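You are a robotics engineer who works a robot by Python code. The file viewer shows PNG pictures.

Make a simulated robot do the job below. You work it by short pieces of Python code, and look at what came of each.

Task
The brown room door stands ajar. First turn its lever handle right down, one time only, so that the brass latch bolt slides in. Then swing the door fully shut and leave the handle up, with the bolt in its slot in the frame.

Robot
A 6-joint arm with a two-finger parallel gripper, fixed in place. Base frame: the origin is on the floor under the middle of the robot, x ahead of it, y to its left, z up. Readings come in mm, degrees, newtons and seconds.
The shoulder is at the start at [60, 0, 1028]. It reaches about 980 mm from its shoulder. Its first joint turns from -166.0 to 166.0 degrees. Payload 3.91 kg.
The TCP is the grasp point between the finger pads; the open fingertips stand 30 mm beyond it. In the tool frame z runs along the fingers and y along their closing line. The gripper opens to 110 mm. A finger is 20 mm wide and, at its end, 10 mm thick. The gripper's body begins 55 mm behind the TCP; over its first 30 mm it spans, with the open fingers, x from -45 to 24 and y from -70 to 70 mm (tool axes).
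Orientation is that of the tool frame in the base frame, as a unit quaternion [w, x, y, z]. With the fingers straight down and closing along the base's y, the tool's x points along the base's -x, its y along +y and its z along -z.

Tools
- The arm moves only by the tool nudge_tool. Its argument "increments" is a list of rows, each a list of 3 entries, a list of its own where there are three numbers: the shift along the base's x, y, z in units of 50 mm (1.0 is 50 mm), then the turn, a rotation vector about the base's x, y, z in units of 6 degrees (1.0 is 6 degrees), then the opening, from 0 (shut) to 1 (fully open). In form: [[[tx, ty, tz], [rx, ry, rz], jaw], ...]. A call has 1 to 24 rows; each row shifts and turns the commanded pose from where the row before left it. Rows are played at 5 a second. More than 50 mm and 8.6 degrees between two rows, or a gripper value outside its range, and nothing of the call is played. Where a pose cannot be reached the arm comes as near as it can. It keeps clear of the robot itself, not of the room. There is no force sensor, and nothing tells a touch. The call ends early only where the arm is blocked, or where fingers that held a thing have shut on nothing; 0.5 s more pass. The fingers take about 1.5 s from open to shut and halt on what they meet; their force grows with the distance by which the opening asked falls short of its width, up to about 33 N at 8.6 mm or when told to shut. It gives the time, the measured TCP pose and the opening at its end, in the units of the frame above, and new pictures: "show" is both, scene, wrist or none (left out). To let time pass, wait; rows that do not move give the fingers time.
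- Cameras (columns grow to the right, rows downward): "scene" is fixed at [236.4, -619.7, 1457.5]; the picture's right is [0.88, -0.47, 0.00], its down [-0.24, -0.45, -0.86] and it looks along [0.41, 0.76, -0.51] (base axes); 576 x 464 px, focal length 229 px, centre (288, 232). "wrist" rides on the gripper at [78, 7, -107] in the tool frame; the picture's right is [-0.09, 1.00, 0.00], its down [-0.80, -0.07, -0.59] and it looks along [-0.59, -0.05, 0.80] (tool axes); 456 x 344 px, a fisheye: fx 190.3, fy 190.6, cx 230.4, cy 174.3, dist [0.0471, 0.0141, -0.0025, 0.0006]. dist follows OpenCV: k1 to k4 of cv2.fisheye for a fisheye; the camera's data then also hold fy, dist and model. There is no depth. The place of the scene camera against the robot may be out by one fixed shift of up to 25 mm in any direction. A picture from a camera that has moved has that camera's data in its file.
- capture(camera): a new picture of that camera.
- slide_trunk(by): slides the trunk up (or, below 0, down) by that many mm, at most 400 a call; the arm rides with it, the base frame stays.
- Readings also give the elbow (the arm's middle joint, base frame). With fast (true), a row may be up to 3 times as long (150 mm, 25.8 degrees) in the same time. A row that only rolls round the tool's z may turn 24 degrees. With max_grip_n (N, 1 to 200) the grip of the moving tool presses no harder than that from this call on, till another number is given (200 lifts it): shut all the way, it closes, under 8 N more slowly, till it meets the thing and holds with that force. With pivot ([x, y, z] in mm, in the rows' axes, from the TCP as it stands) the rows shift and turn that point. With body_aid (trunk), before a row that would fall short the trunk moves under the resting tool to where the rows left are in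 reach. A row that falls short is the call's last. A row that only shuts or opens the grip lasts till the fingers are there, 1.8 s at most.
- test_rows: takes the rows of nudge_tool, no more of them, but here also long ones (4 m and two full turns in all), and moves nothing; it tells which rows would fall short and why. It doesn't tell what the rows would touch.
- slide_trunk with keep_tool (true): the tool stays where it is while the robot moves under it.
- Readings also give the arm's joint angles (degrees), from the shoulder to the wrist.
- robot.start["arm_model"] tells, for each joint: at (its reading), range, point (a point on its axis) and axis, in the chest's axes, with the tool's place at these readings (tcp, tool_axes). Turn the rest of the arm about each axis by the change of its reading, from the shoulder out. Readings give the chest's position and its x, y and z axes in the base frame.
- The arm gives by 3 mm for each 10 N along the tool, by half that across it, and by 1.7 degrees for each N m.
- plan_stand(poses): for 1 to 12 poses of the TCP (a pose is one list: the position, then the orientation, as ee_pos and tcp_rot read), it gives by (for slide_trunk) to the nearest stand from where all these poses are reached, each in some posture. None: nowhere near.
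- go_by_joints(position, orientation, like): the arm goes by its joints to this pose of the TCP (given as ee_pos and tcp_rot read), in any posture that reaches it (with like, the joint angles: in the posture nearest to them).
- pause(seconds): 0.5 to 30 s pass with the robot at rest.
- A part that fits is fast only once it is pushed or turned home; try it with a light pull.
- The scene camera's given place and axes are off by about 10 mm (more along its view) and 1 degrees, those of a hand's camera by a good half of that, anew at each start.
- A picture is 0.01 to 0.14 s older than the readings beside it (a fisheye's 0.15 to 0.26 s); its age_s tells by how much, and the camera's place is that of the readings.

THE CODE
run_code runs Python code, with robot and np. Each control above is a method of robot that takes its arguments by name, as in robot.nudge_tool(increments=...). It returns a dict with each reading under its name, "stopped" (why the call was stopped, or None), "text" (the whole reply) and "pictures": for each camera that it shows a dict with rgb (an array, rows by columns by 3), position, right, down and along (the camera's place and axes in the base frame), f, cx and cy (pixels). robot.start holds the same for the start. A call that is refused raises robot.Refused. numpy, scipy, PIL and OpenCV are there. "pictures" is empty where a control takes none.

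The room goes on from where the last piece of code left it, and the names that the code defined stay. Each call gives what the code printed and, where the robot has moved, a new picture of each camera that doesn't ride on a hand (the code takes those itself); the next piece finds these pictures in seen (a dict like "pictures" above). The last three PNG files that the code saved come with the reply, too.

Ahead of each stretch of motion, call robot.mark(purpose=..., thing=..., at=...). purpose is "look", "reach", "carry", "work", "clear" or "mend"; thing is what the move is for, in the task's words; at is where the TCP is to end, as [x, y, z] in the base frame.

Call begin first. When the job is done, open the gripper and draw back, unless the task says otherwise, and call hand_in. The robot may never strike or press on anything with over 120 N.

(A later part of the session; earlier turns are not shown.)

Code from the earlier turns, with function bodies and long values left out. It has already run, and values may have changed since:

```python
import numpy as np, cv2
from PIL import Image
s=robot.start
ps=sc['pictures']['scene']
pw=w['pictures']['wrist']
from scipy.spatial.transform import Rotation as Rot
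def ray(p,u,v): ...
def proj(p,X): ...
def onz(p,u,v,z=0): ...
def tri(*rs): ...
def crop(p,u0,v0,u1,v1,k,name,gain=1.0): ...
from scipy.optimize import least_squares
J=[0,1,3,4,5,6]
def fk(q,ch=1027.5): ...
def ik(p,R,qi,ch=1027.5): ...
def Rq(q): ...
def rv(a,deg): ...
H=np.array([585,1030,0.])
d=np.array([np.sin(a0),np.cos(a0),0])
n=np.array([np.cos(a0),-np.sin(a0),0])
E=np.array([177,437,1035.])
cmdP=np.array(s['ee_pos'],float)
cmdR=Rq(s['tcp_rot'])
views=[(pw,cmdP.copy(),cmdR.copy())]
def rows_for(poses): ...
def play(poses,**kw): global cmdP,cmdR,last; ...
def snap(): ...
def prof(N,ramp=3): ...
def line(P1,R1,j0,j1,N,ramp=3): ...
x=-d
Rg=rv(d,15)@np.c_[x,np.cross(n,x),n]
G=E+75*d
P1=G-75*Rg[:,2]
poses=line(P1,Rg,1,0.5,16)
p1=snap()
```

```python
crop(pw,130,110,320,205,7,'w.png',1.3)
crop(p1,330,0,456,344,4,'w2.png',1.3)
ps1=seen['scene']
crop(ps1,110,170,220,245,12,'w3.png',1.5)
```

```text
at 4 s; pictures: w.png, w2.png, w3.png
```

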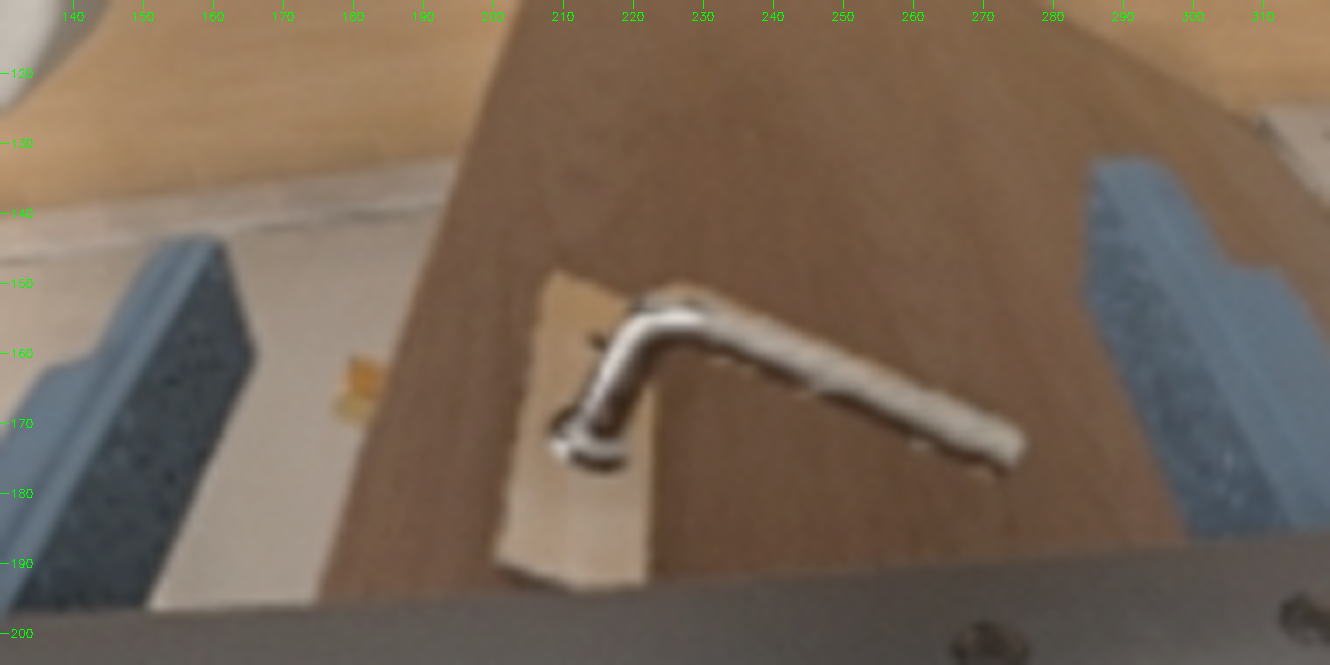

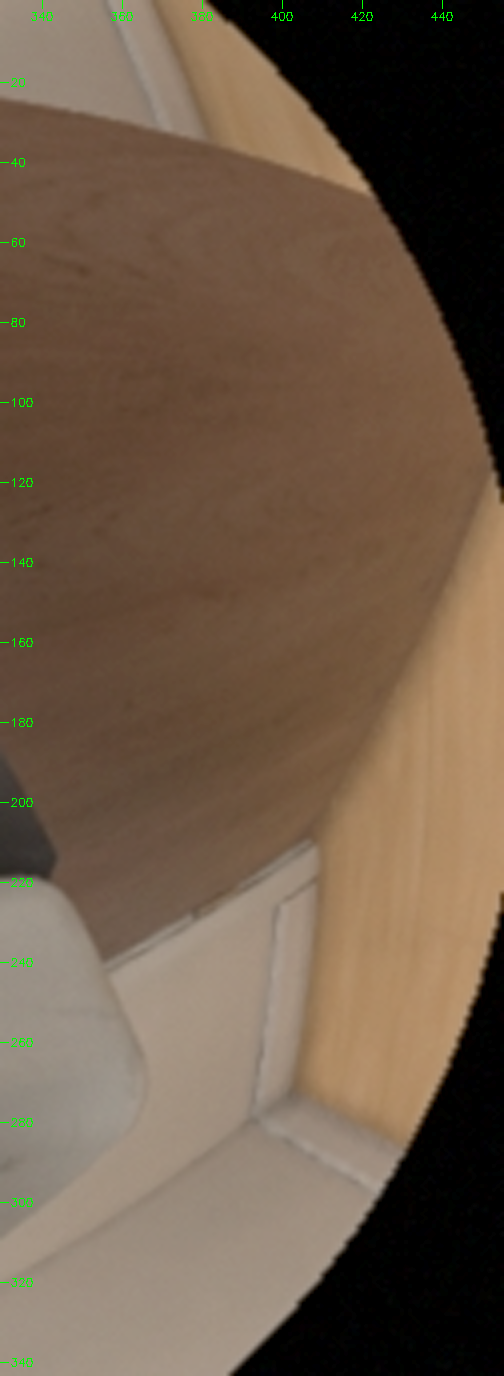

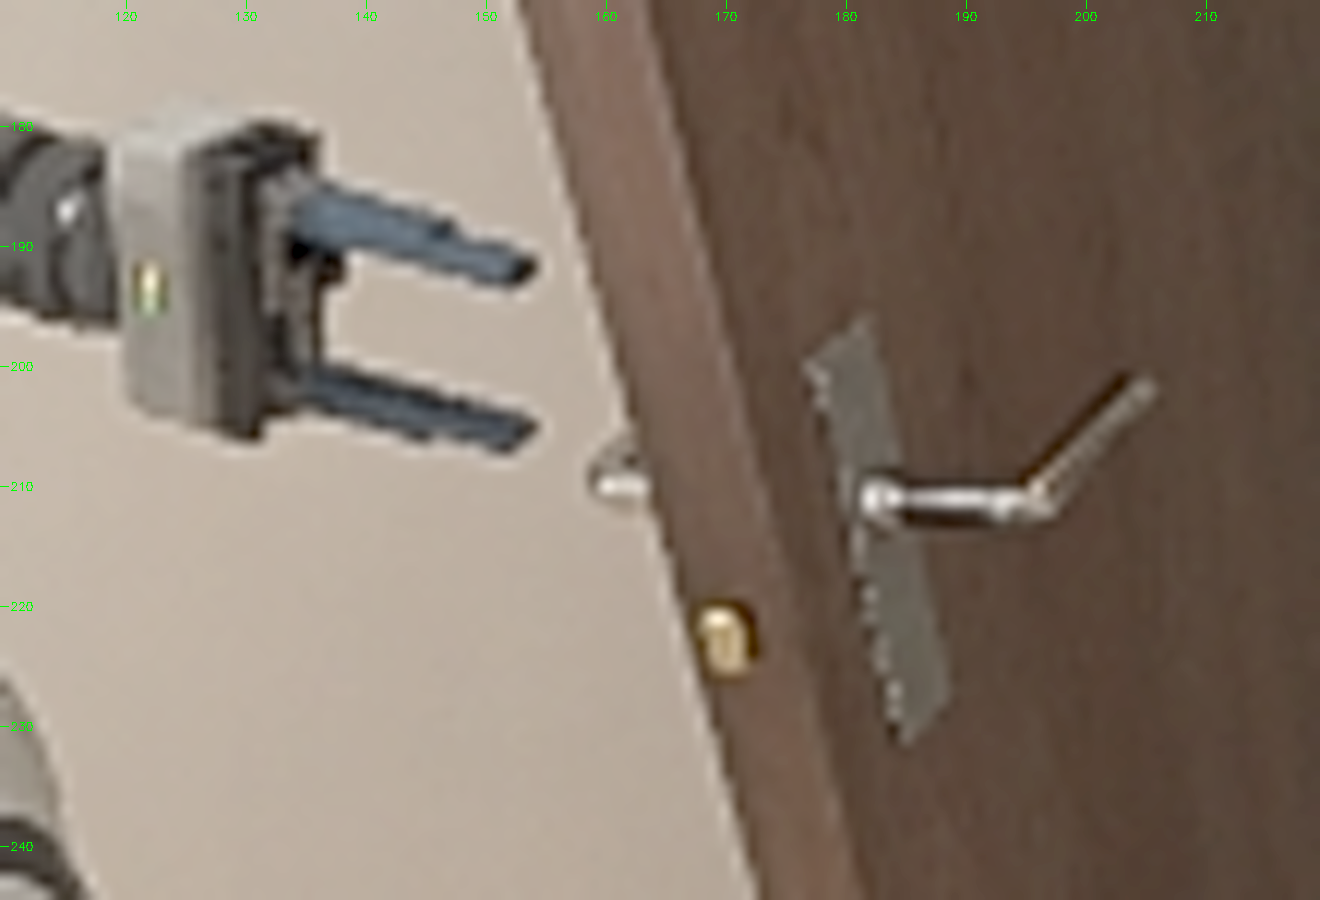

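```python
from scipy.ndimage import map_coordinates, gaussian_filter
def edge(p,pts,N,half=3):
    g=gaussian_filter(p['rgb'].astype(float).mean(2),0.6); pts=np.array(pts,float)
    L=np.r_[0,np.cumsum(np.linalg.norm(np.diff(pts,axis=0),axis=1))]; out=[]
    for t in np.linspace(0.01,L[-1]-.01,N):
        i=np.searchsorted(L,t)-1; e=(pts[i+1]-pts[i])/(L[i+1]-L[i]); c=pts[i]+e*(t-L[i]); m=np.array([-e[1],e[0]])
        k=np.arange(-half-.5,half+.51,.1); v=0
        for o in(-1,0,1):
            q=c+o*e+k[:,None]*m; v=v+map_coordinates(g,[q[:,1],q[:,0]],order=3,mode='nearest')
        gr=np.abs(v[10:]-v[:-10]); out.append(c+k[5+gr.argmax()]*m)
    return np.array(out)
Z=np.array([0,0,1.])
PR=dict(Fx=(195,50),Fy=(365,50),a=(30,5),W=(780,50),T=(40,4),z0=(8,5),sc=(60,10),hw=(18,5),zt=(1080,30),zb=(950,30),pt=(3,1.5),zs=(1030,30),zk=(980,30),so=(52,15),L=(110,20),dr=(5,10),sot=(0,3),fw=(9,1),fz=(30,1),fo=(0,.7),
        wx=(570,50),wa=(0,3),cy=(1466,100),swx=(575,100),swy=(-50,200),swz=(1200,200))
for i in range(3):
    PR['wt%d'%i]=(0,5);PR['wr%d'%i]=(0,.6);PR['st%d'%i]=(0,18);PR['sr%d'%i]=(0,1)
def addview(k):
    for i in range(3): PR['vt%d_%d'%(k,i)]=(0,.8);PR['vr%d_%d'%(k,i)]=(0,.12)
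addview(0);addview(1)
Rc0=views[0][2].T@np.c_[pw['right'],pw['down'],pw['along']]; Rc1=views[1][2].T@np.c_[p1['right'],p1['down'],p1['along']]
print(np.round(Rc0,4).tolist(),np.round(Rc1,4).tolist())
Rc=Rot.from_matrix([Rc0,Rc1]).mean().as_matrix(); tc=np.array([77.5,6,-106.5])
def g3(v,k): return np.array([v[k+'%d'%i] for i in range(3)])
def rd(w): return Rot.from_rotvec(np.radians(w)).as_matrix()
def tool(v,k):
    p,P,R=views[k]; R2=np.c_[p['right'],p['down'],p['along']]@Rc.T
    R2=Rot.from_matrix([R,R2]).mean().as_matrix(); P2=.5*(P+p['position']-R2@tc)
    return P2+g3(v,'vt%d_'%k), rd(g3(v,'vr%d_'%k))@R2
def cam(v,k):
    if k=='s':
        p=dict(ps); M=rd(g3(v,'sr'))@np.c_[ps['right'],ps['down'],ps['along']]; p['position']=ps['position']+g3(v,'st')
    else:
        p=dict(views[k][0]); P,R=tool(v,k); M=R@rd(g3(v,'wr'))@Rc; p['position']=P+R@(tc+g3(v,'wt'))
    p['right'],p['down'],p['along']=M.T; return p
def D(v,s_,t,z):
    a=np.radians(v['a']); return np.array([v['Fx']+s_*np.sin(a)+t*np.cos(a),v['Fy']+s_*np.cos(a)-t*np.sin(a),z])
def Wl(v,y,t,z):
    a=np.radians(v['wa']); return np.array([v['wx']+(y-600)*np.tan(a)+t,y,z])
def fing(v,k,sx,sy,wd):
    P,R=v['_tool'][k]; return P+R@np.array([sx*v['fw'],sy*(wd/2+v['fo']),v['fz']])
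PO=[];LO=[]
def pt(k,f,uv,sg=.6,nm=''): PO.append((k,f,np.array(uv,float),sg,nm))
def ln(k,f,uvs,sg=.6,nm=''): LO.append((k,f,uvs,sg,nm))
for k,wd,uv in [(0,109.8,[(161,143.5),(166,160.2),(285.4,132.3),(284.5,151)]),(1,56.1,[(189.3,140),(193.2,158),(255,134),(254.6,152.5)])]:
    for (sx,sy),q in zip([(1,-1),(-1,-1),(1,1),(-1,1)],uv): pt(k,lambda v,k=k,sx=sx,sy=sy,wd=wd:fing(v,k,sx,sy,wd),q,.8,'fing')
pt('s',lambda v:fing(v,1,0,-1,66),(152.7,191.8),.6,'sf');pt('s',lambda v:fing(v,1,0,1,66),(152.8,205.7),.6,'sf')
pl=lambda i,zn:(lambda v:D(v,v['sc']+i*v['hw'],-v['pt'],v[zn]))
pt(0,pl(-1,'zb'),(208,147.8),nm='pl');pt(0,pl(-1,'zt'),(200,189.7),nm='pl')
pt(1,pl(-1,'zb'),(279.6,47.1),nm='pl');pt(1,pl(-1,'zt'),(168,58.2),nm='pl');pt(1,pl(1,'zb'),(280,76),nm='pl');pt(1,pl(1,'zt'),(173.7,90.3),nm='pl')
kh=lambda v:D(v,v['sc'],-v['pt'],v['zk']); pt(0,kh,(215.3,158.4),nm='key');pt(1,kh,(257.4,63),.4,'key')
ro=lambda v:D(v,v['sc'],-v['pt']-2,v['zs']); pt(0,ro,(213.8,172.2),nm='rose');pt(1,ro,(217.6,67),nm='rose')
tip=lambda v:D(v,v['sc']+v['L'],-v['so']+v['sot'],v['zs']-v['dr']); pt(0,tip,(275,174),nm='tip');pt(1,tip,(237.3,162.6),nm='tip')
bp=lambda i,zn:(lambda v:D(v,v['sc']+i*v['hw'],v['T']+v['pt'],v[zn]))
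for f,q in [(bp(-1,'zt'),(176.8,199.7)),(bp(1,'zt'),(181.7,195.5)),(bp(-1,'zb'),(184.8,231.8)),(bp(1,'zb'),(188.8,227.3))]: pt('s',f,q,.7,'bp')
pt('s',lambda v:D(v,v['sc']+v['L'],v['T']+v['so']-v['sot'],v['zs']-v['dr']),(205,200.8),.7,'btip')
pt('s',lambda v:D(v,v['sc'],v['T']+v['so'],v['zs']),(196,212),1,'belb')
pt('s',lambda v:D(v,0,0,v['z0']),(205,364.2),nm='bot');pt('s',lambda v:D(v,0,v['T'],v['z0']),(210.7,364.4),nm='bot')
pt(0,lambda v:D(v,0,0,v['z0']),(216,80.4),nm='bot')
pt(0,lambda v:D(v,v['W'],0,v['z0']),(309.5,128),1,'hb');pt(1,lambda v:D(v,v['W'],0,v['z0']),(407.5,208),1.2,'hb')
pt('s',lambda v:D(v,v['W'],v['T'],v['z0']),(239.6,280),1,'hb')
pt(0,lambda v:Wl(v,v['cy'],0,0),(357,124.5),1,'cor');pt(1,lambda v:Wl(v,v['cy'],0,0),(403.5,273),1,'cor')
sw=lambda v:np.array([v['swx'],v['swy'],v['swz']])
pt(0,sw,(90,309.5),1,'sw');pt(1,sw,(119,14),1,'sw');pt('s',sw,(304,180),1,'sw')
fe=lambda v:(D(v,0,0,0),D(v,0,0,1000))
ln(0,fe,edge(pw,[(213.5,85),(203.5,110),(194.5,136),(184,165),(175.5,193)],10),nm='fe')
ln(1,fe,edge(p1,[(30,72),(60,58),(100,43),(140,31.5),(180,23.5),(210,20)],8,4),nm='fe')
ln(1,fe,edge(p1,[(238,18),(280,19),(330,24),(380,35.5),(418,47.5)],8,4),nm='fe')
ln('s',fe,edge(ps,[(109,4),(152.5,170),(172.7,245),(204,360)],10,2),nm='fe')
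ln('s',lambda v:(D(v,0,v['T'],0),D(v,0,v['T'],1000)),edge(ps,[(123,4),(163.5,170),(182,245),(209.5,360)],10,2),nm='fe2')
ln('s',lambda v:(D(v,v['W'],v['T'],0),D(v,v['W'],v['T'],1000)),edge(ps,[(211,4),(227,160),(238.8,275)],10,2),nm='he2')
be=lambda v:(D(v,0,0,v['z0']),D(v,700,0,v['z0']))
ln(0,be,edge(pw,[(220,82),(260,101),(305,125.5)],8,2),1,nm='be')
ln(1,be,edge(p1,[(450,124),(434,161),(411,202)],6,3),1.2,nm='be')
ln('s',lambda v:(D(v,0,v['T'],v['z0']),D(v,700,v['T'],v['z0'])),edge(ps,[(212,360),(238.5,283)],8,2),nm='be2')
he=lambda v:(D(v,v['W'],0,0),D(v,v['W'],0,1000))
ln(0,he,np.array([(316,135.5),(330,152.5),(350,180),(363,199.5)]),1,'he')
ln(1,he,np.array([(360,237),(390,220),(60,316),(120,314)]),1,'he')
wl=lambda v:(Wl(v,0,0,0),Wl(v,1000,0,0))
ln(0,wl,np.array([(135,139.2),(160,136.4),(192,132.2),(330,124.5),(350,124.5)]),1,'wl')
ln(1,wl,np.array([(369,3),(382,34),(408.5,225),(406,255)]),1,'wl')
ln('s',wl,np.array([(272,364),(278.5,379)]),1,'wl')
lev=lambda v:(D(v,0,-v['so'],v['zs']),D(v,100,-v['so'],v['zs']))
ln(0,lev,np.array([(235,157),(245,161.4)]),.7,'lev'); ln(1,lev,np.array([(228.7,85),(229.3,100),(229.5,118)]),.7,'lev')
nk=lambda v:(D(v,v['sc'],0,v['zs']),D(v,v['sc'],-50,v['zs']))
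ln(0,nk,np.array([(216.5,167),(219.3,161)]),.8,'neck')
def resid(x,rep=False):
    v=dict(zip(PR,x)); v['_tool']={k:tool(v,k) for k in range(len(views)) if 'vt%d_0'%k in v}
    C={k:cam(v,k) for k in ['s']+list(v['_tool'])}; r=[(v[k]-m)/sg for k,(m,sg) in PR.items()]
    for k,f,uv,sg,nm in PO:
        e=proj(C[k],f(v))-uv; r+=list(e/sg)
        if rep and np.abs(e).max()>1: print(k,nm,e)
    for k,f,uvs,sg,nm in LO:
        A,B=f(v); m=np.cross(A-C[k]['position'],B-C[k]['position']); m/=np.linalg.norm(m)
        e=np.array([ray(C[k],*q)[1]@m*C[k]['f'] for q in uvs]); r+=list(e/sg)
        if rep: print(k,nm,e)
    return np.array(r)
def solve(rep=True):
    global V
    x0=[globals().get('V',{}).get(k,m) for k,(m,_) in PR.items()]
    r=least_squares(resid,x0,loss='soft_l1',x_scale=[sg for _,sg in PR.values()],max_nfev=30); resid(r.x,rep)
    sd=np.sqrt(np.diag(np.linalg.inv(r.jac.T@r.jac))); V=dict(zip(PR,r.x))
    print(r.cost,'; '.join('%s %.1f±%.1f'%(k,a,b) for k,a,b in zip(PR,r.x,sd) if k[0]!='v'))
solve()
print('elbow',D(V,V['sc'],-V['so'],V['zs']),'hinge',D(V,V['W'],0,0))
```

```text
[[-0.086, -0.8014, -0.5919], [0.9963, -0.069, -0.0513], [0.0003, -0.5942, 0.8043]] [[-0.0845, -0.8018, -0.5916], [0.9965, -0.0669, -0.0517], [0.0018, -0.5938, 0.8046]]
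s belb [-1.1 -0.6]
0 hb [-1.3 -1. ]
1 hb [-0.4  1. ]
0 fe [0.4 0.1 0.5 0.4 0.1 0.  0.1 0.2 0.1 0.1]
1 fe [-0.2 -0.1 -0.2 -0.1 -0.1 -0.   0.  -0.1]
1 fe [ 0.1 -0.  -0.2  0.1 -0.1 -0.1 -0.1 -0. ]
s fe [ 0.   0.   0.  -0.1 -0.1  0.  -0.  -0.  -0.1 -0.1]
s fe2 [-0.1 -0.   0.  -0.1  0.1  0.  -0.1  0.   0.  -0. ]
s he2 [-0.1 -0.2 -0.2  0.4  0.3  0.   0.1  0.  -0.1 -0.1]
0 be [-0.1 -0.2 -0.1 -0.  -0.1 -0.2 -0.1 -0.1]
1 be [ 0.6  0.2 -1.6  0.5 -1.7 -0.7]
s be2 [-0.2 -0.1 -0.1 -0.  -0.  -0.  -0.   0.1]
0 he [-0.3 -0.4  0.3  0.9]
1 he [ 0.6  0.1 -0.1 -1.1]
0 wl [-0.8 -0.1 -0.5  0.2  0.3]
1 wl [ 0.5  0.5  0.5 -0.4]
s wl [ 0.2 -0.1]
0 lev [-0.4 -0.1]
1 lev [-0.2  0.6  2. ]
0 neck [ 0.1 -0.2]
26.43027574177554 Fx 211.8±1.9; Fy 363.2±1.4; a 30.2±0.3; W 777.4±7.3; T 39.1±1.3; z0 5.5±5.5; sc 61.0±0.6; hw 20.7±0.4; zt 1078.3±1.2; zb 929.0±1.6; pt 3.6±1.2; zs 1019.6±1.2; zk 963.4±1.4; so 56.4±1.8; L 117.5±1.8; dr 2.5±1.2; sot 1.7±2.0; fw 9.2±0.3; fz 29.5±1.0; fo 0.5±0.5; wx 584.5±3.5; wa 0.1±0.3; cy 1490.7±7.7; swx 592.9±5.5; swy -49.2±5.6; swz 1241.9±2.8; wt0 1.6±1.1; wr0 -0.3±0.1; st0 16.9±7.1; sr0 0.0±0.3; wt1 7.1±0.5; wr1 -0.3±0.2; st1 33.0±10.4; sr1 -1.7±0.1; wt2 -12.6±1.9; wr2 0.2±0.2; st2 -22.4±3.9; sr2 0.6±0.4
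elbow [ 193.7  444.3 1019.6] hinge [ 602.5 1035.3    0. ]
at 4 s; pictures: none, as the robot has not moved
```

```python
def setgeo():
    global d,n,E,H
    a=np.radians(V['a']); d=np.array([np.sin(a),np.cos(a),0]); n=np.array([np.cos(a),-np.sin(a),0]); E=D(V,V['sc'],-V['so'],V['zs']); H=D(V,V['W'],-4,0)
setgeo(); c1=cam(V,1); c0=cam(V,0)
def onpl(c,u,v,P,m):
    o,r=ray(c,u,v); return o+r*((P-o)@m)/(r@m)
for vv,ul,ur in [(80,220.7,235.8),(90,220.8,236.3),(100,221.5,236.6),(110,222,236.7),(120,222.6,236.8),(130,224.5,238.4),(140,226.7,240),(150,229,242),(160,231,243.6)]:
    a,b=[onpl(c1,u,vv,E,n)-E for u in (ul,ur)]; print(vv,round((a+b)@d/2,1),round((a[2]+b[2])/2,1),round(a[2]-b[2],1))
im=cv2.resize(p1['rgb'][50:180,190:270],None,fx=9,fy=9,interpolation=cv2.INTER_CUBIC)
im=np.clip(im*1.5,0,255).astype(np.uint8)
for k in range(0,121,10):
    q=(proj(c1,E+k*d)-[190,50]+.5)*9; cv2.circle(im,tuple(int(z) for z in q),3,(255,0,0),-1)
Image.fromarray(im).save('w.png')
```

```text
80 10.8 -0.3 16.2
90 21.6 0.4 17.0
100 32.8 0.9 16.9
110 44.3 1.6 16.8
120 56.2 2.3 16.6
130 68.9 1.4 16.7
140 82.4 0.2 16.5
150 96.7 -1.4 16.7
160 112.0 -2.7 16.8
at 4 s; pictures: w.png
```

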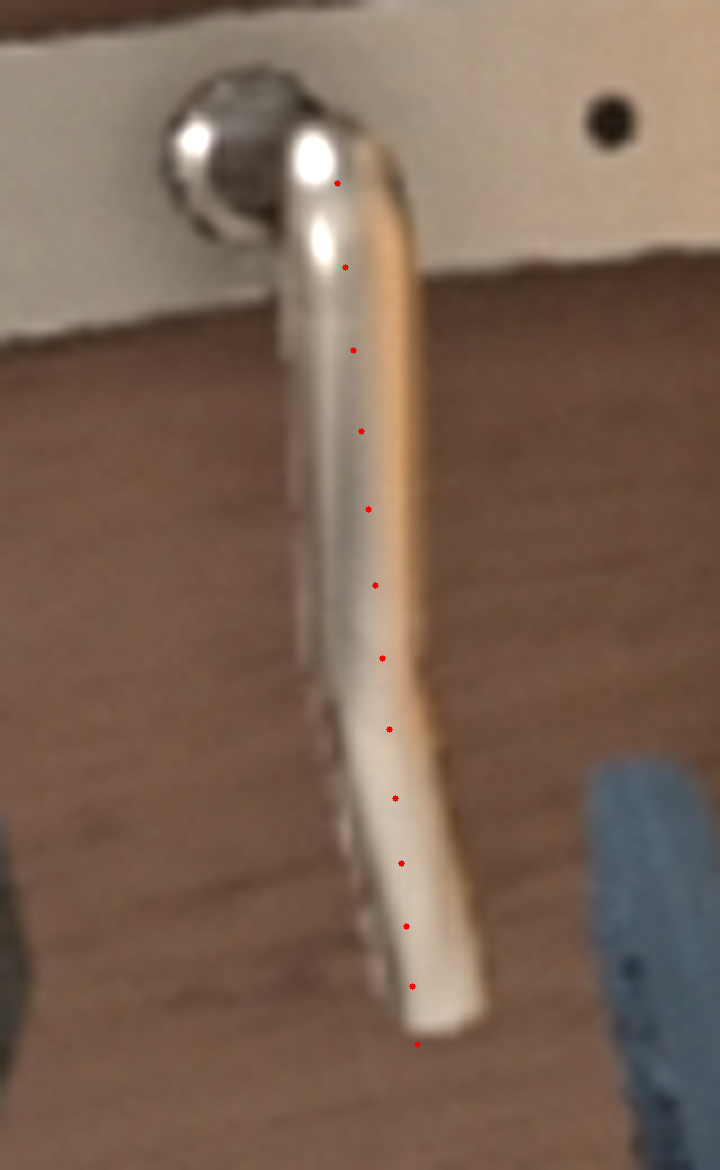

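```python
Pt,Rt=tool(V,1); P0t,_=tool(V,0); print(Pt-cmdP,P0t-np.array(s['ee_pos']))
cmdP=Pt.copy()
x=-d; Rg=rv(n,-5.3)@rv(d,15)@np.c_[x,np.cross(n,x),n]; L0=E+85*d; G=L0-4*Rg[:,2]
poses=line(G,Rg,.5,.42,7)
# centre on the lever's height early in the approach
poses=[(p+Rg[:,1]*((G-p)@Rg[:,1])*min(1,(i+1)/4),r,j) for i,(p,r,j) in enumerate(poses)]
print(robot.test_rows(increments=rows_for(poses))['text'])
robot.mark(purpose='reach',thing='lever handle',at=G.round().tolist())
play(poses); p2=snap()
crop(p2,60,0,400,230,4,'w.png',1.3)
```

```text
[-0.5 -1.9 -3. ] [ 1.1 -0.8 -1.1]
every row is in reach
clock: 5.4
ee_pos: [233.1, 519.6, 1021.3]
tcp_rot: [0.273, -0.42, 0.672, -0.545]
gripper_width: 47.1
joint angles: [-89.6, 45.8, 0.0, 83.5, -58.2, 102.8, 41.8]
elbow: [60.1, 314.8, 1280.5]
joints allow a turn about the tool's z of: [130.0, -210.0]
trunk travel left (down, up): [-453.0, 157.0]
chest position: [-0.4, 0.7, 1027.5]
chest axes: [[1.0, 0.0003, 0.0001], [-0.0003, 1.0, -0.0002], [-0.0001, 0.0002, 1.0]]
stopped None cmd [ 233.1  519.8 1020.6] dev [-0.  -0.2  0.7] rot dev [ 0.  -0.1  0.2]
at 5 s; pictures: scene, w.png
```

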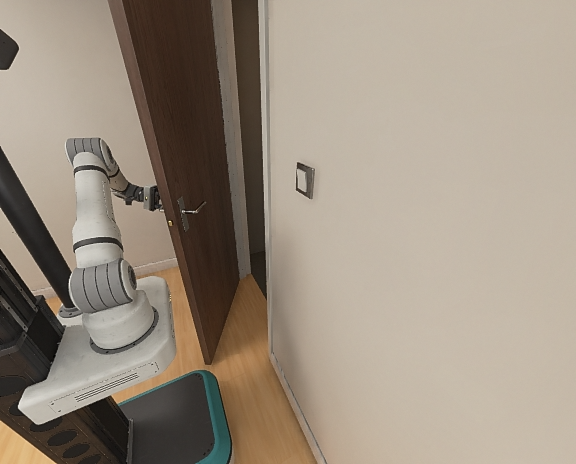

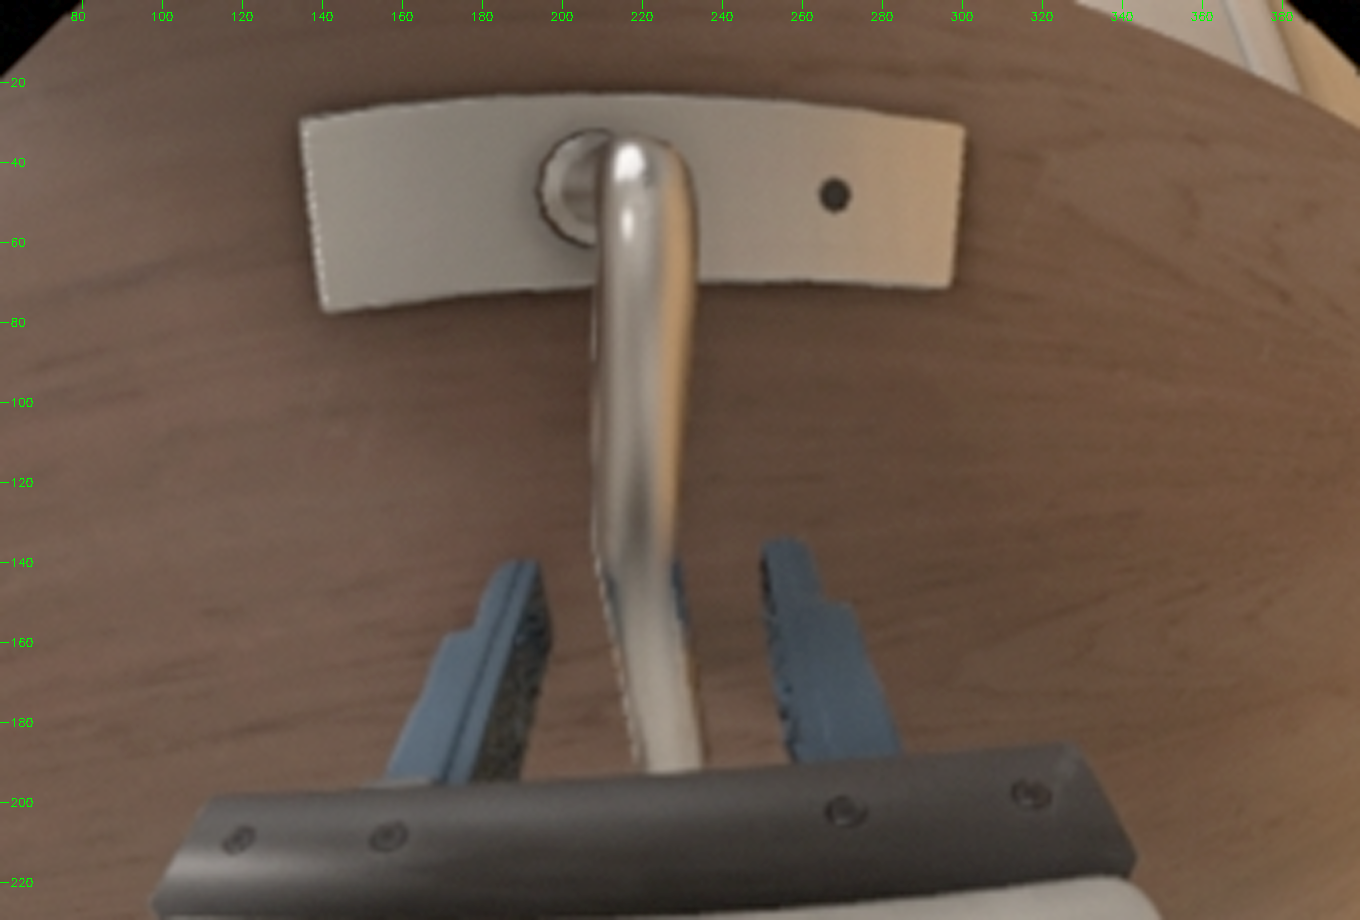

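```python
addview(2)
pt(2,pl(-1,'zb'),(301,31.2),nm='pl');pt(2,pl(-1,'zt'),(134.5,29.5),nm='pl');pt(2,pl(1,'zb'),(297,71.5),nm='pl');pt(2,pl(1,'zt'),(140.3,77.5),nm='pl')
pt(2,kh,(268,48),.4,'key');pt(2,ro,(208.3,46.4),.8,'rose')
ln(2,fe,edge(p2,[(335,2.5),(365,14.5),(398,31)],5,3),nm='fe')
LO[:]=[o for o in LO if o[4]!='lev']
PR['sl']=(2.3,2)
lev=lambda v:(D(v,v['sc'],-v['so'],v['zs']),D(v,v['sc']+58,-v['so'],v['zs']+v['sl']))
ln(0,lev,np.array([(235,157),(245,161.4)]),.7,'lev'); ln(1,lev,np.array([(228.5,90),(229.05,100),(229.7,120)]),.7,'lev')
ln(2,lev,np.array([(220.7,75),(219.3,100),(217.7,130)]),.8,'lev')
solve(); setgeo(); print(E,H,d)
Pt,Rt=tool(V,2); print(Pt-cmdP, 'lever in tool',Rt.T@(E+85*d-Pt))
c2=cam(V,2); print(proj(c2,Pt+Rt@[0,0,4]),proj(c2,Pt+Rt@[20,0,4]))
```

```text
0 hb [-1.3 -1. ]
1 cor [-1.  -0.2]
0 fe [0.4 0.1 0.5 0.4 0.1 0.  0.1 0.2 0.1 0.1]
1 fe [-0.2 -0.1 -0.2 -0.1 -0.  -0.   0.  -0.1]
1 fe [ 0.1 -0.  -0.2  0.1 -0.1 -0.1 -0.1 -0. ]
s fe [ 0.   0.   0.  -0.1 -0.1  0.  -0.  -0.1 -0.1 -0.1]
s fe2 [-0.1 -0.   0.  -0.1  0.1  0.  -0.1  0.   0.  -0. ]
s he2 [-0.1 -0.1 -0.2  0.4  0.3  0.   0.1  0.  -0.1 -0.2]
0 be [-0.2 -0.2 -0.1 -0.  -0.1 -0.2 -0.1 -0. ]
1 be [ 0.4  0.1 -1.7  0.4 -1.8 -0.8]
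s be2 [-0.2 -0.1 -0.1 -0.  -0.  -0.  -0.   0.1]
0 he [-0.3 -0.3  0.3  0.9]
1 he [ 0.6  0.1 -0.  -1. ]
0 wl [-0.8 -0.1 -0.4  0.2  0.3]
1 wl [ 0.4  0.4  0.4 -0.4]
s wl [0.3 0. ]
0 neck [ 0.1 -0.1]
2 fe [ 0.  -0.  -0.  -0.1 -0.1]
0 lev [-0.1 -0.1]
1 lev [ 0.2 -0.1 -0.2]
2 lev [-0.1  0.   0.3]
25.12600955168744 Fx 212.7±1.6; Fy 363.2±1.3; a 30.1±0.3; W 778.1±7.5; T 39.1±1.3; z0 4.6±6.0; sc 61.1±0.5; hw 20.6±0.3; zt 1077.9±0.9; zb 928.0±1.3; pt 3.5±1.1; zs 1018.3±0.9; zk 962.6±1.1; so 58.0±1.6; L 117.4±1.8; dr 1.5±1.2; sot 2.7±2.1; fw 9.2±0.3; fz 29.6±1.0; fo 0.5±0.5; wx 584.6±3.4; wa 0.0±0.3; cy 1491.9±7.7; swx 595.0±5.3; swy -49.5±5.5; swz 1241.6±2.7; wt0 1.8±1.0; wr0 -0.3±0.1; st0 19.8±6.7; sr0 0.1±0.3; wt1 7.0±0.5; wr1 -0.3±0.2; st1 31.5±10.4; sr1 -1.7±0.1; wt2 -12.6±1.7; wr2 0.1±0.1; st2 -23.0±3.9; sr2 0.7±0.4; sl 4.0±0.8
[ 193.1  445.2 1018.3] [ 599.  1038.8    0. ] [0.5 0.9 0. ]
[-0.4 -0.5  0.4] lever in tool [-1.3  1.8  3.5]
[221.8 162. ] [218.7 138.7]
at 5 s; pictures: none, as the robot has not moved
```

```python
robot.mark(purpose='reach',thing='lever handle',at=G.round().tolist())
play([(cmdP,cmdR,0.)]); p3=snap()
crop(p3,60,0,400,230,3,'w.png',1.3)
G0=cmdP.copy(); R0=cmdR.copy()
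def pose(th,ph,j=0.):
    T=rv(n,-th); S=rv(Z,ph); return (H+S@(E+T@(G0-E)-H),S@T@R0,j)
print(robot.test_rows(increments=rows_for([pose(t,0) for t in range(10,61,10)]+[pose(50,p) for p in range(0,33,4)]+[pose(t,31) for t in range(40,-1,-10)]))['text'])
```

```text
clock: 6.4
ee_pos: [233.4, 520.0, 1020.8]
tcp_rot: [0.271, -0.424, 0.67, -0.546]
gripper_width: 16.1
joint angles: [-89.6, 45.8, 0.0, 83.5, -58.1, 102.8, 41.2]
elbow: [60.1, 314.8, 1280.5]
joints allow a turn about the tool's z of: [130.0, -210.0]
trunk travel left (down, up): [-453.0, 157.0]
chest position: [-0.3, 0.7, 1027.5]
chest axes: [[1.0, 0.0003, 0.0], [-0.0003, 1.0, -0.0002], [0.0, 0.0002, 1.0]]
stopped None cmd [ 233.1  519.8 1020.6] dev [0.3 0.2 0.2] rot dev [-0.4  0.2  0.4]
every row is in reach
at 6 s; pictures: scene, w.png
```

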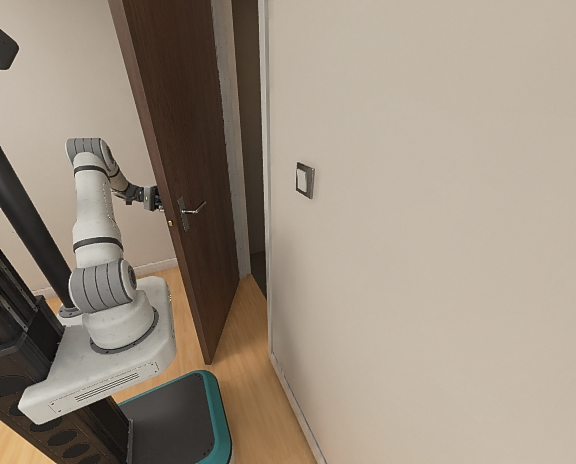

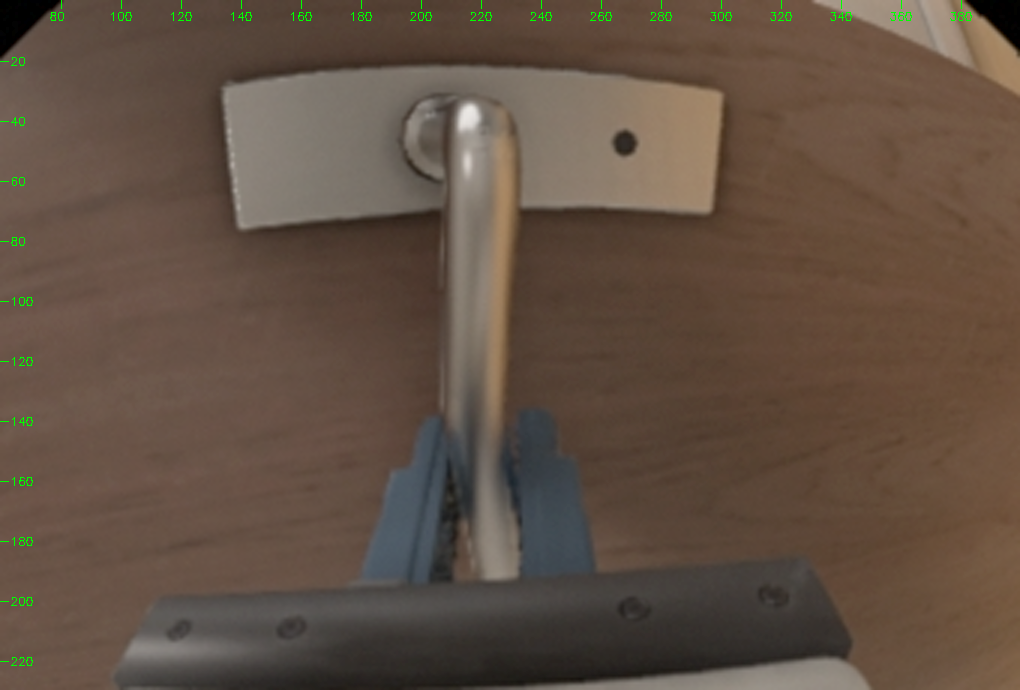

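```python
def status():
    p=snap(); P=np.array(last['ee_pos']); R=Rq(last['tcp_rot']); P2=p['position']-R@tc
    P3,R3,_=fk(np.array(last['joint angles'])[J],last['chest position'][2])
    print('dev tool: ee',cmdR.T@(P-cmdP),'cam',cmdR.T@(P2-cmdP),'fk',cmdR.T@(P3-cmdP),'rot fk',np.degrees(Rot.from_matrix(cmdR.T@R3).as_rotvec()))
    q=robot.capture(camera='scene')['pictures']['scene']
    return p,q
status()
robot.mark(purpose='work',thing='lever handle',at=pose(40,0)[0].round().tolist())
play([pose(28*t,0) for t in prof(7,2)]); p4,q4=status()
crop(p4,60,0,400,230,3,'w.png',1.3); crop(q4,130,180,220,245,11,'s.png',1.5)
```

```text
dev tool: ee [-0.3 -0.2  0.1] cam [-0.3  0.2 -1.5] fk [-0.8 -0.7 -0.3] rot fk [-0.  -0.2 -0.5]
clock: 8.2
ee_pos: [228.8, 513.8, 982.0]
tcp_rot: [-0.094, 0.533, -0.571, 0.617]
gripper_width: 16.0
joint angles: [-88.9, 51.6, 0.0, 80.4, -54.2, 107.0, 17.5]
elbow: [65.3, 337.8, 1244.3]
joints allow a turn about the tool's z of: [150.0, -190.0]
trunk travel left (down, up): [-453.0, 157.0]
chest position: [-0.3, 0.6, 1027.5]
chest axes: [[1.0, 0.0002, 0.0], [-0.0002, 1.0, -0.0001], [0.0, 0.0001, 1.0]]
stopped None cmd [228.7 512.2 980.6] dev [0.1 1.6 1.4] rot dev [0.1 0.3 0.2]
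dev tool: ee [-0.5 -1.7 -1.2] cam [-0.5  0.1 -1.2] fk [-0.2 -1.5 -0.8] rot fk [-0.2 -0.2 -0.2]
at 8 s; pictures: scene, w.png, s.png
```

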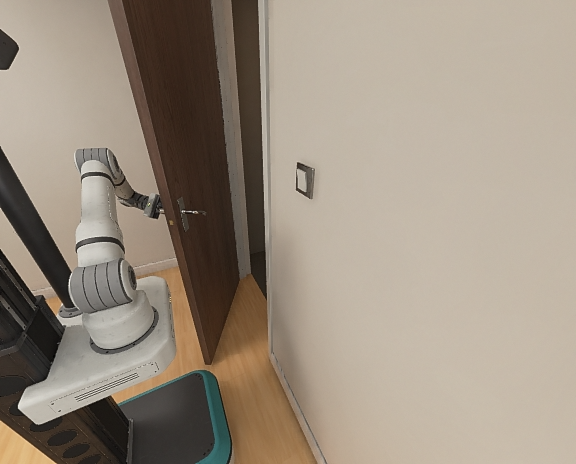

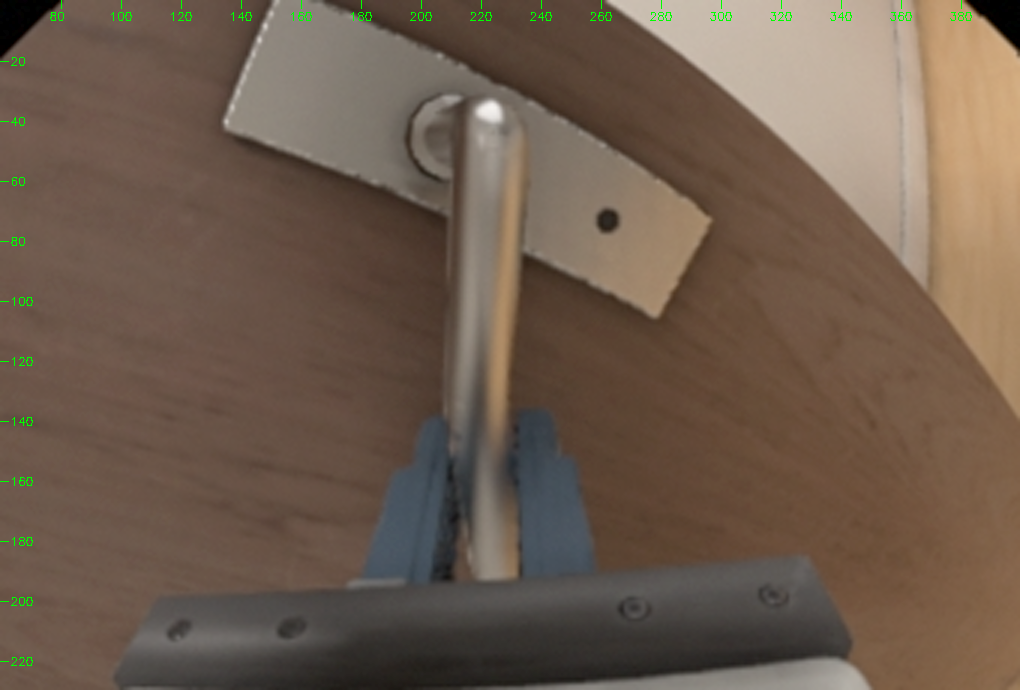

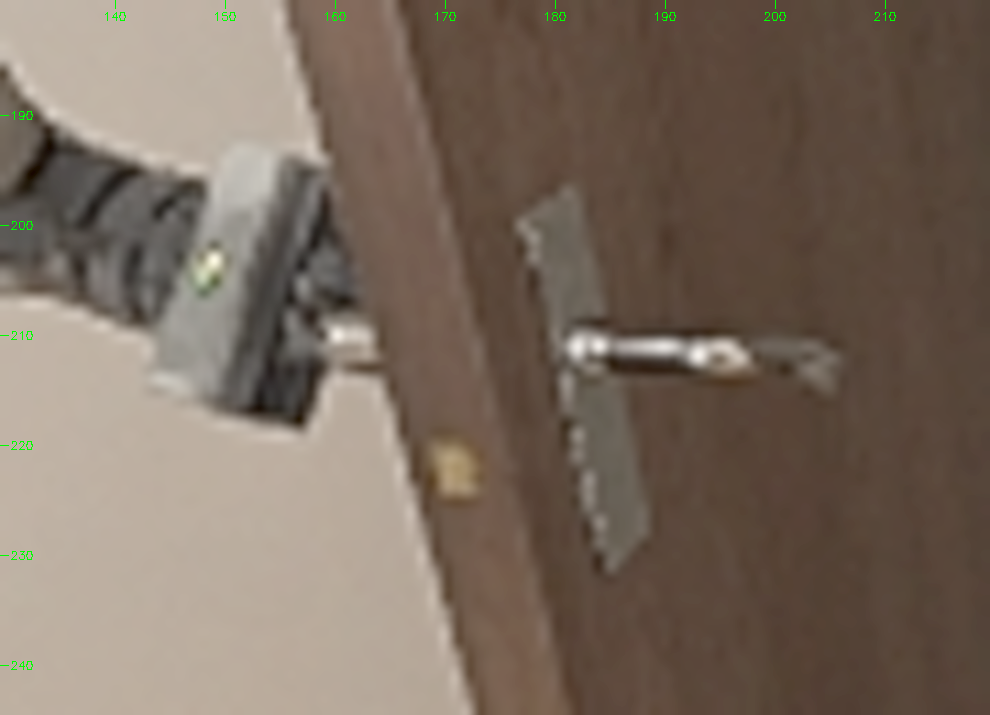

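```python
th=33
play([pose(30.5,0),pose(33,0)]); p5,q5=status()
crop(p5,60,0,400,230,3,'w.png',1.3); crop(q5,130,180,220,245,11,'s.png',1.5)
```

```text
clock: 8.8
ee_pos: [227.2, 509.4, 975.7]
tcp_rot: [-0.061, 0.549, -0.551, 0.626]
gripper_width: 16.0
joint angles: [-88.9, 52.4, 0.0, 80.3, -53.7, 107.7, 13.5]
elbow: [66.0, 339.1, 1242.7]
joints allow a turn about the tool's z of: [150.0, -180.0]
trunk travel left (down, up): [-453.0, 157.0]
chest position: [-0.3, 0.6, 1027.5]
chest axes: [[1.0, 0.0002, 0.0], [-0.0002, 1.0, -0.0001], [0.0, 0.0001, 1.0]]
stopped None cmd [226.9 509.1 974.2] dev [0.3 0.3 1.5] rot dev [0.2 0.4 0.1]
dev tool: ee [ 0.6 -1.4 -0.3] cam [ 0.4 -0.7 -1. ] fk [-0.1 -2.1 -1.1] rot fk [-0.2 -0.4 -0. ]
at 9 s; pictures: scene, w.png, s.png
```

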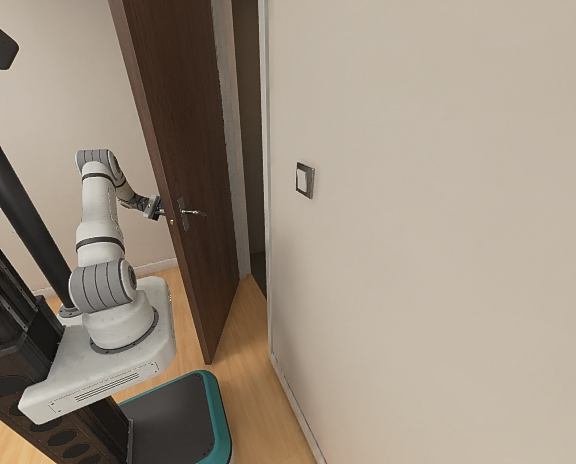

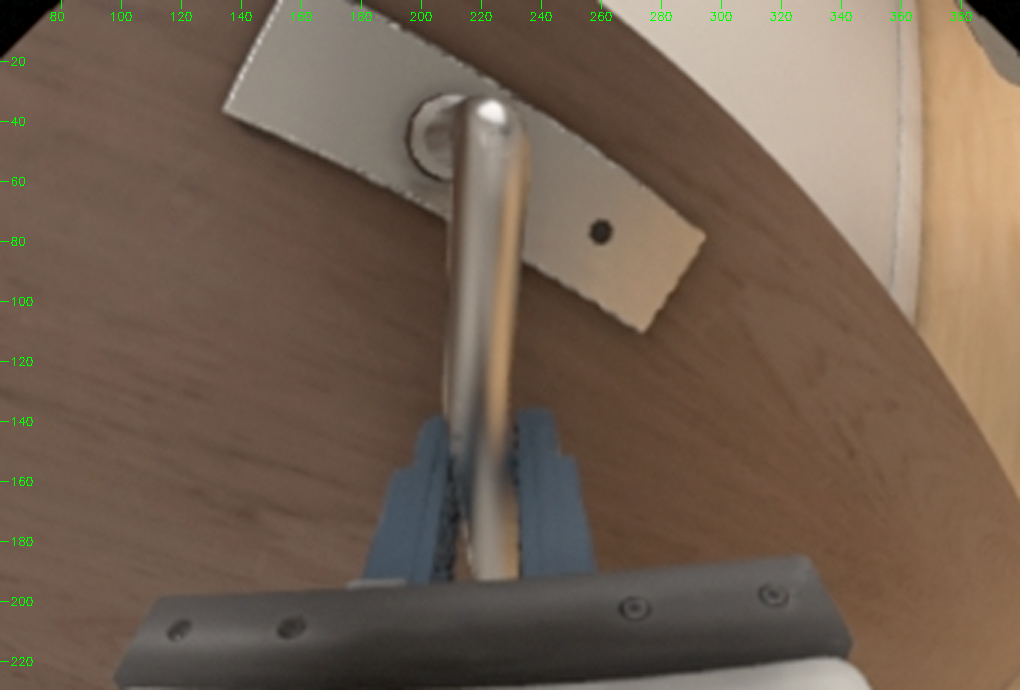

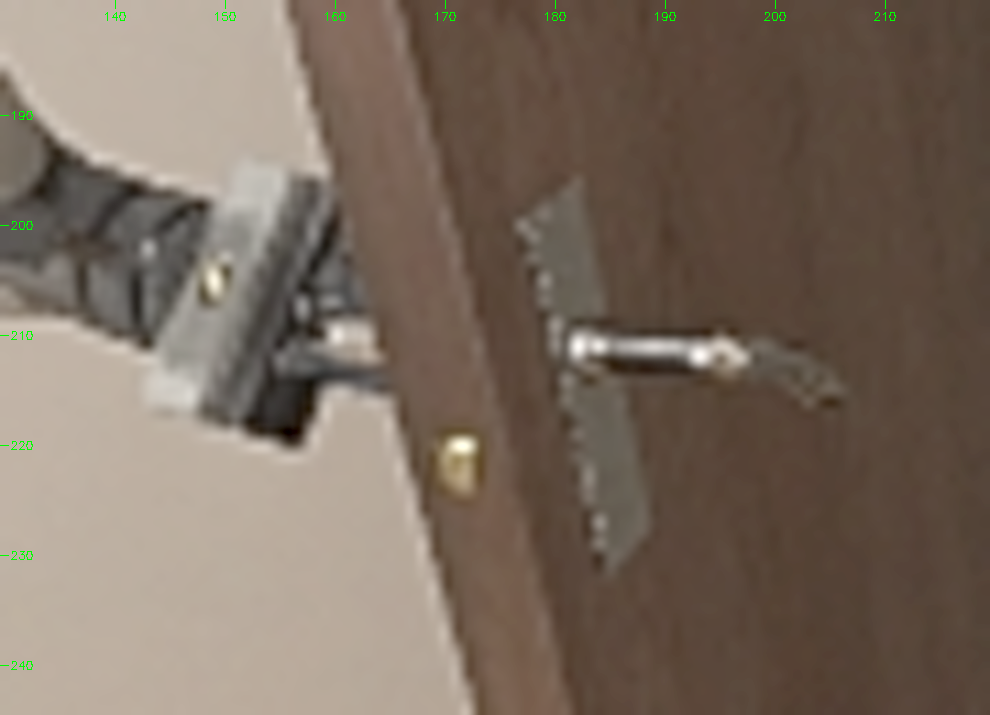

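```python
th=38
play([pose(35.5,0),pose(38,0)]); p6,q6=status()
crop(p6,60,0,400,230,3,'w.png',1.3); crop(q6,130,180,220,245,11,'s.png',1.5)
```

```text
clock: 9.5
ee_pos: [225.2, 507.3, 968.5]
tcp_rot: [-0.031, 0.563, -0.528, 0.635]
gripper_width: 16.0
joint angles: [-88.9, 53.2, 0.0, 80.4, -53.2, 108.5, 9.6]
elbow: [66.8, 344.0, 1237.7]
joints allow a turn about the tool's z of: [160.0, -180.0]
trunk travel left (down, up): [-453.0, 157.0]
chest position: [-0.3, 0.7, 1027.5]
chest axes: [[1.0, 0.0002, 0.0], [-0.0002, 1.0, -0.0002], [0.0, 0.0002, 1.0]]
stopped None cmd [224.8 505.5 968. ] dev [0.4 1.8 0.5] rot dev [0.3 0.  0.1]
dev tool: ee [-0.9 -1.3 -1. ] cam [ 0.5 -0.4 -1. ] fk [ 0.1 -2.2 -0.7] rot fk [-0.1 -0.3  0.1]
at 10 s; pictures: scene, w.png, s.png
```

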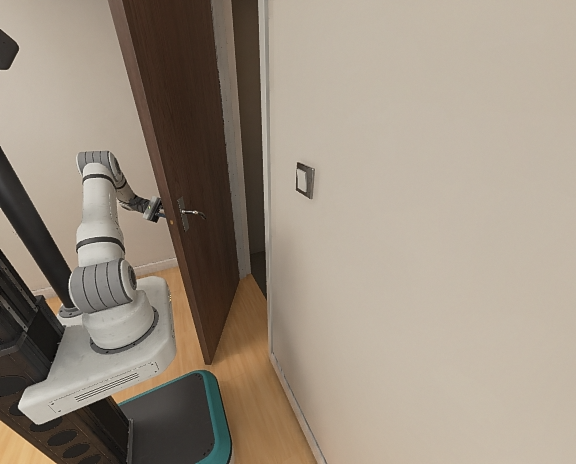

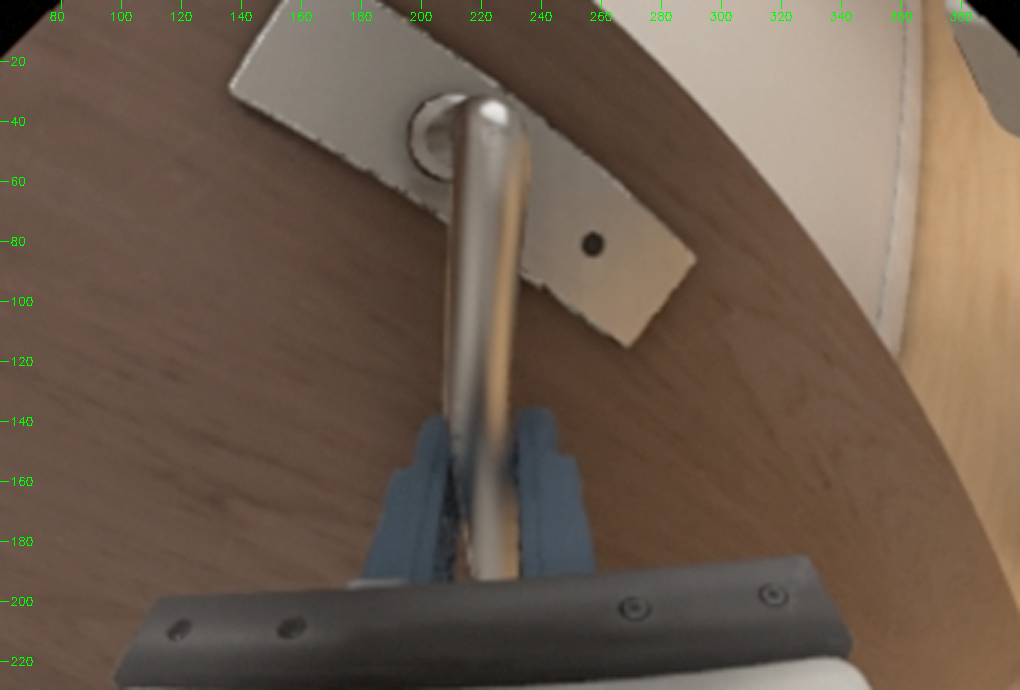

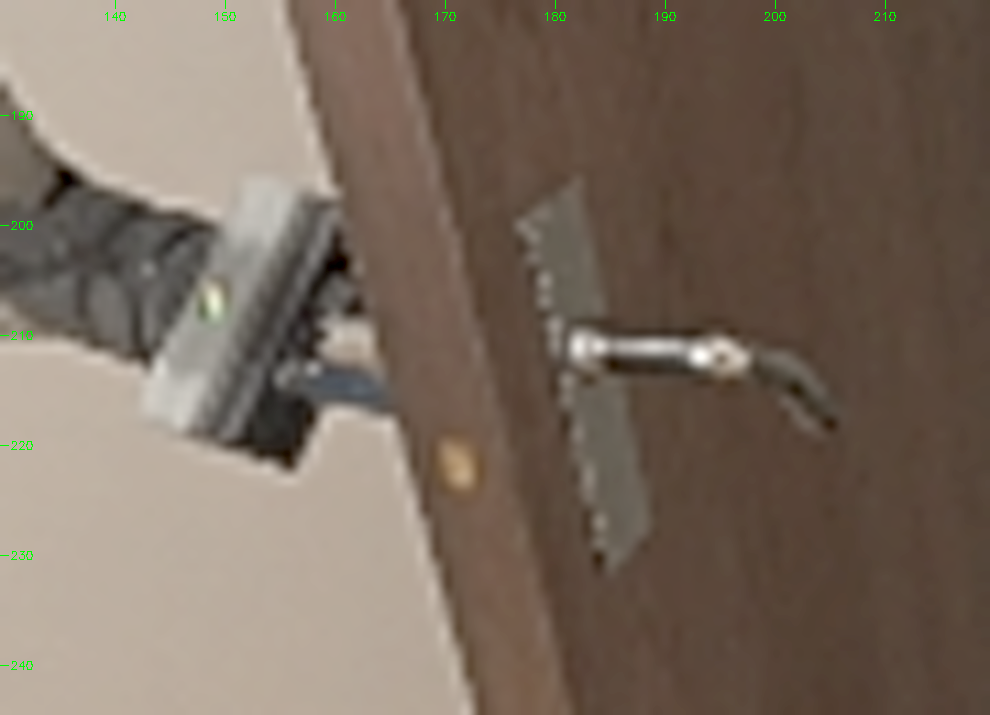

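```python
th=43
play([pose(40.5,0),pose(43,0)]); p7,q7=status()
crop(p7,60,0,400,230,3,'w.png',1.3); crop(q7,130,180,220,245,11,'s.png',1.5)
```

```text
clock: 10.3
ee_pos: [224.3, 503.4, 965.8]
tcp_rot: [-0.005, 0.574, -0.507, 0.643]
gripper_width: 16.1
joint angles: [-89.0, 53.9, 0.0, 80.5, -53.1, 109.3, 6.5]
elbow: [67.0, 346.0, 1234.3]
joints allow a turn about the tool's z of: [160.0, -170.0]
trunk travel left (down, up): [-453.0, 157.0]
chest position: [-0.2, 0.6, 1027.7]
chest axes: [[1.0, 0.0002, -0.0001], [-0.0002, 1.0, 0.0], [0.0001, 0.0, 1.0]]
stopped None cmd [222.5 501.5 962.3] dev [1.8 1.9 3.5] rot dev [ 0.9 -0.7  0.2]
dev tool: ee [ 0.9 -4.2 -0.5] cam [ 0.8 -2.7 -1.1] fk [ 0.5 -4.1 -1.6] rot fk [ 0.3 -0.4  1.1]
at 10 s; pictures: scene, w.png, s.png
```

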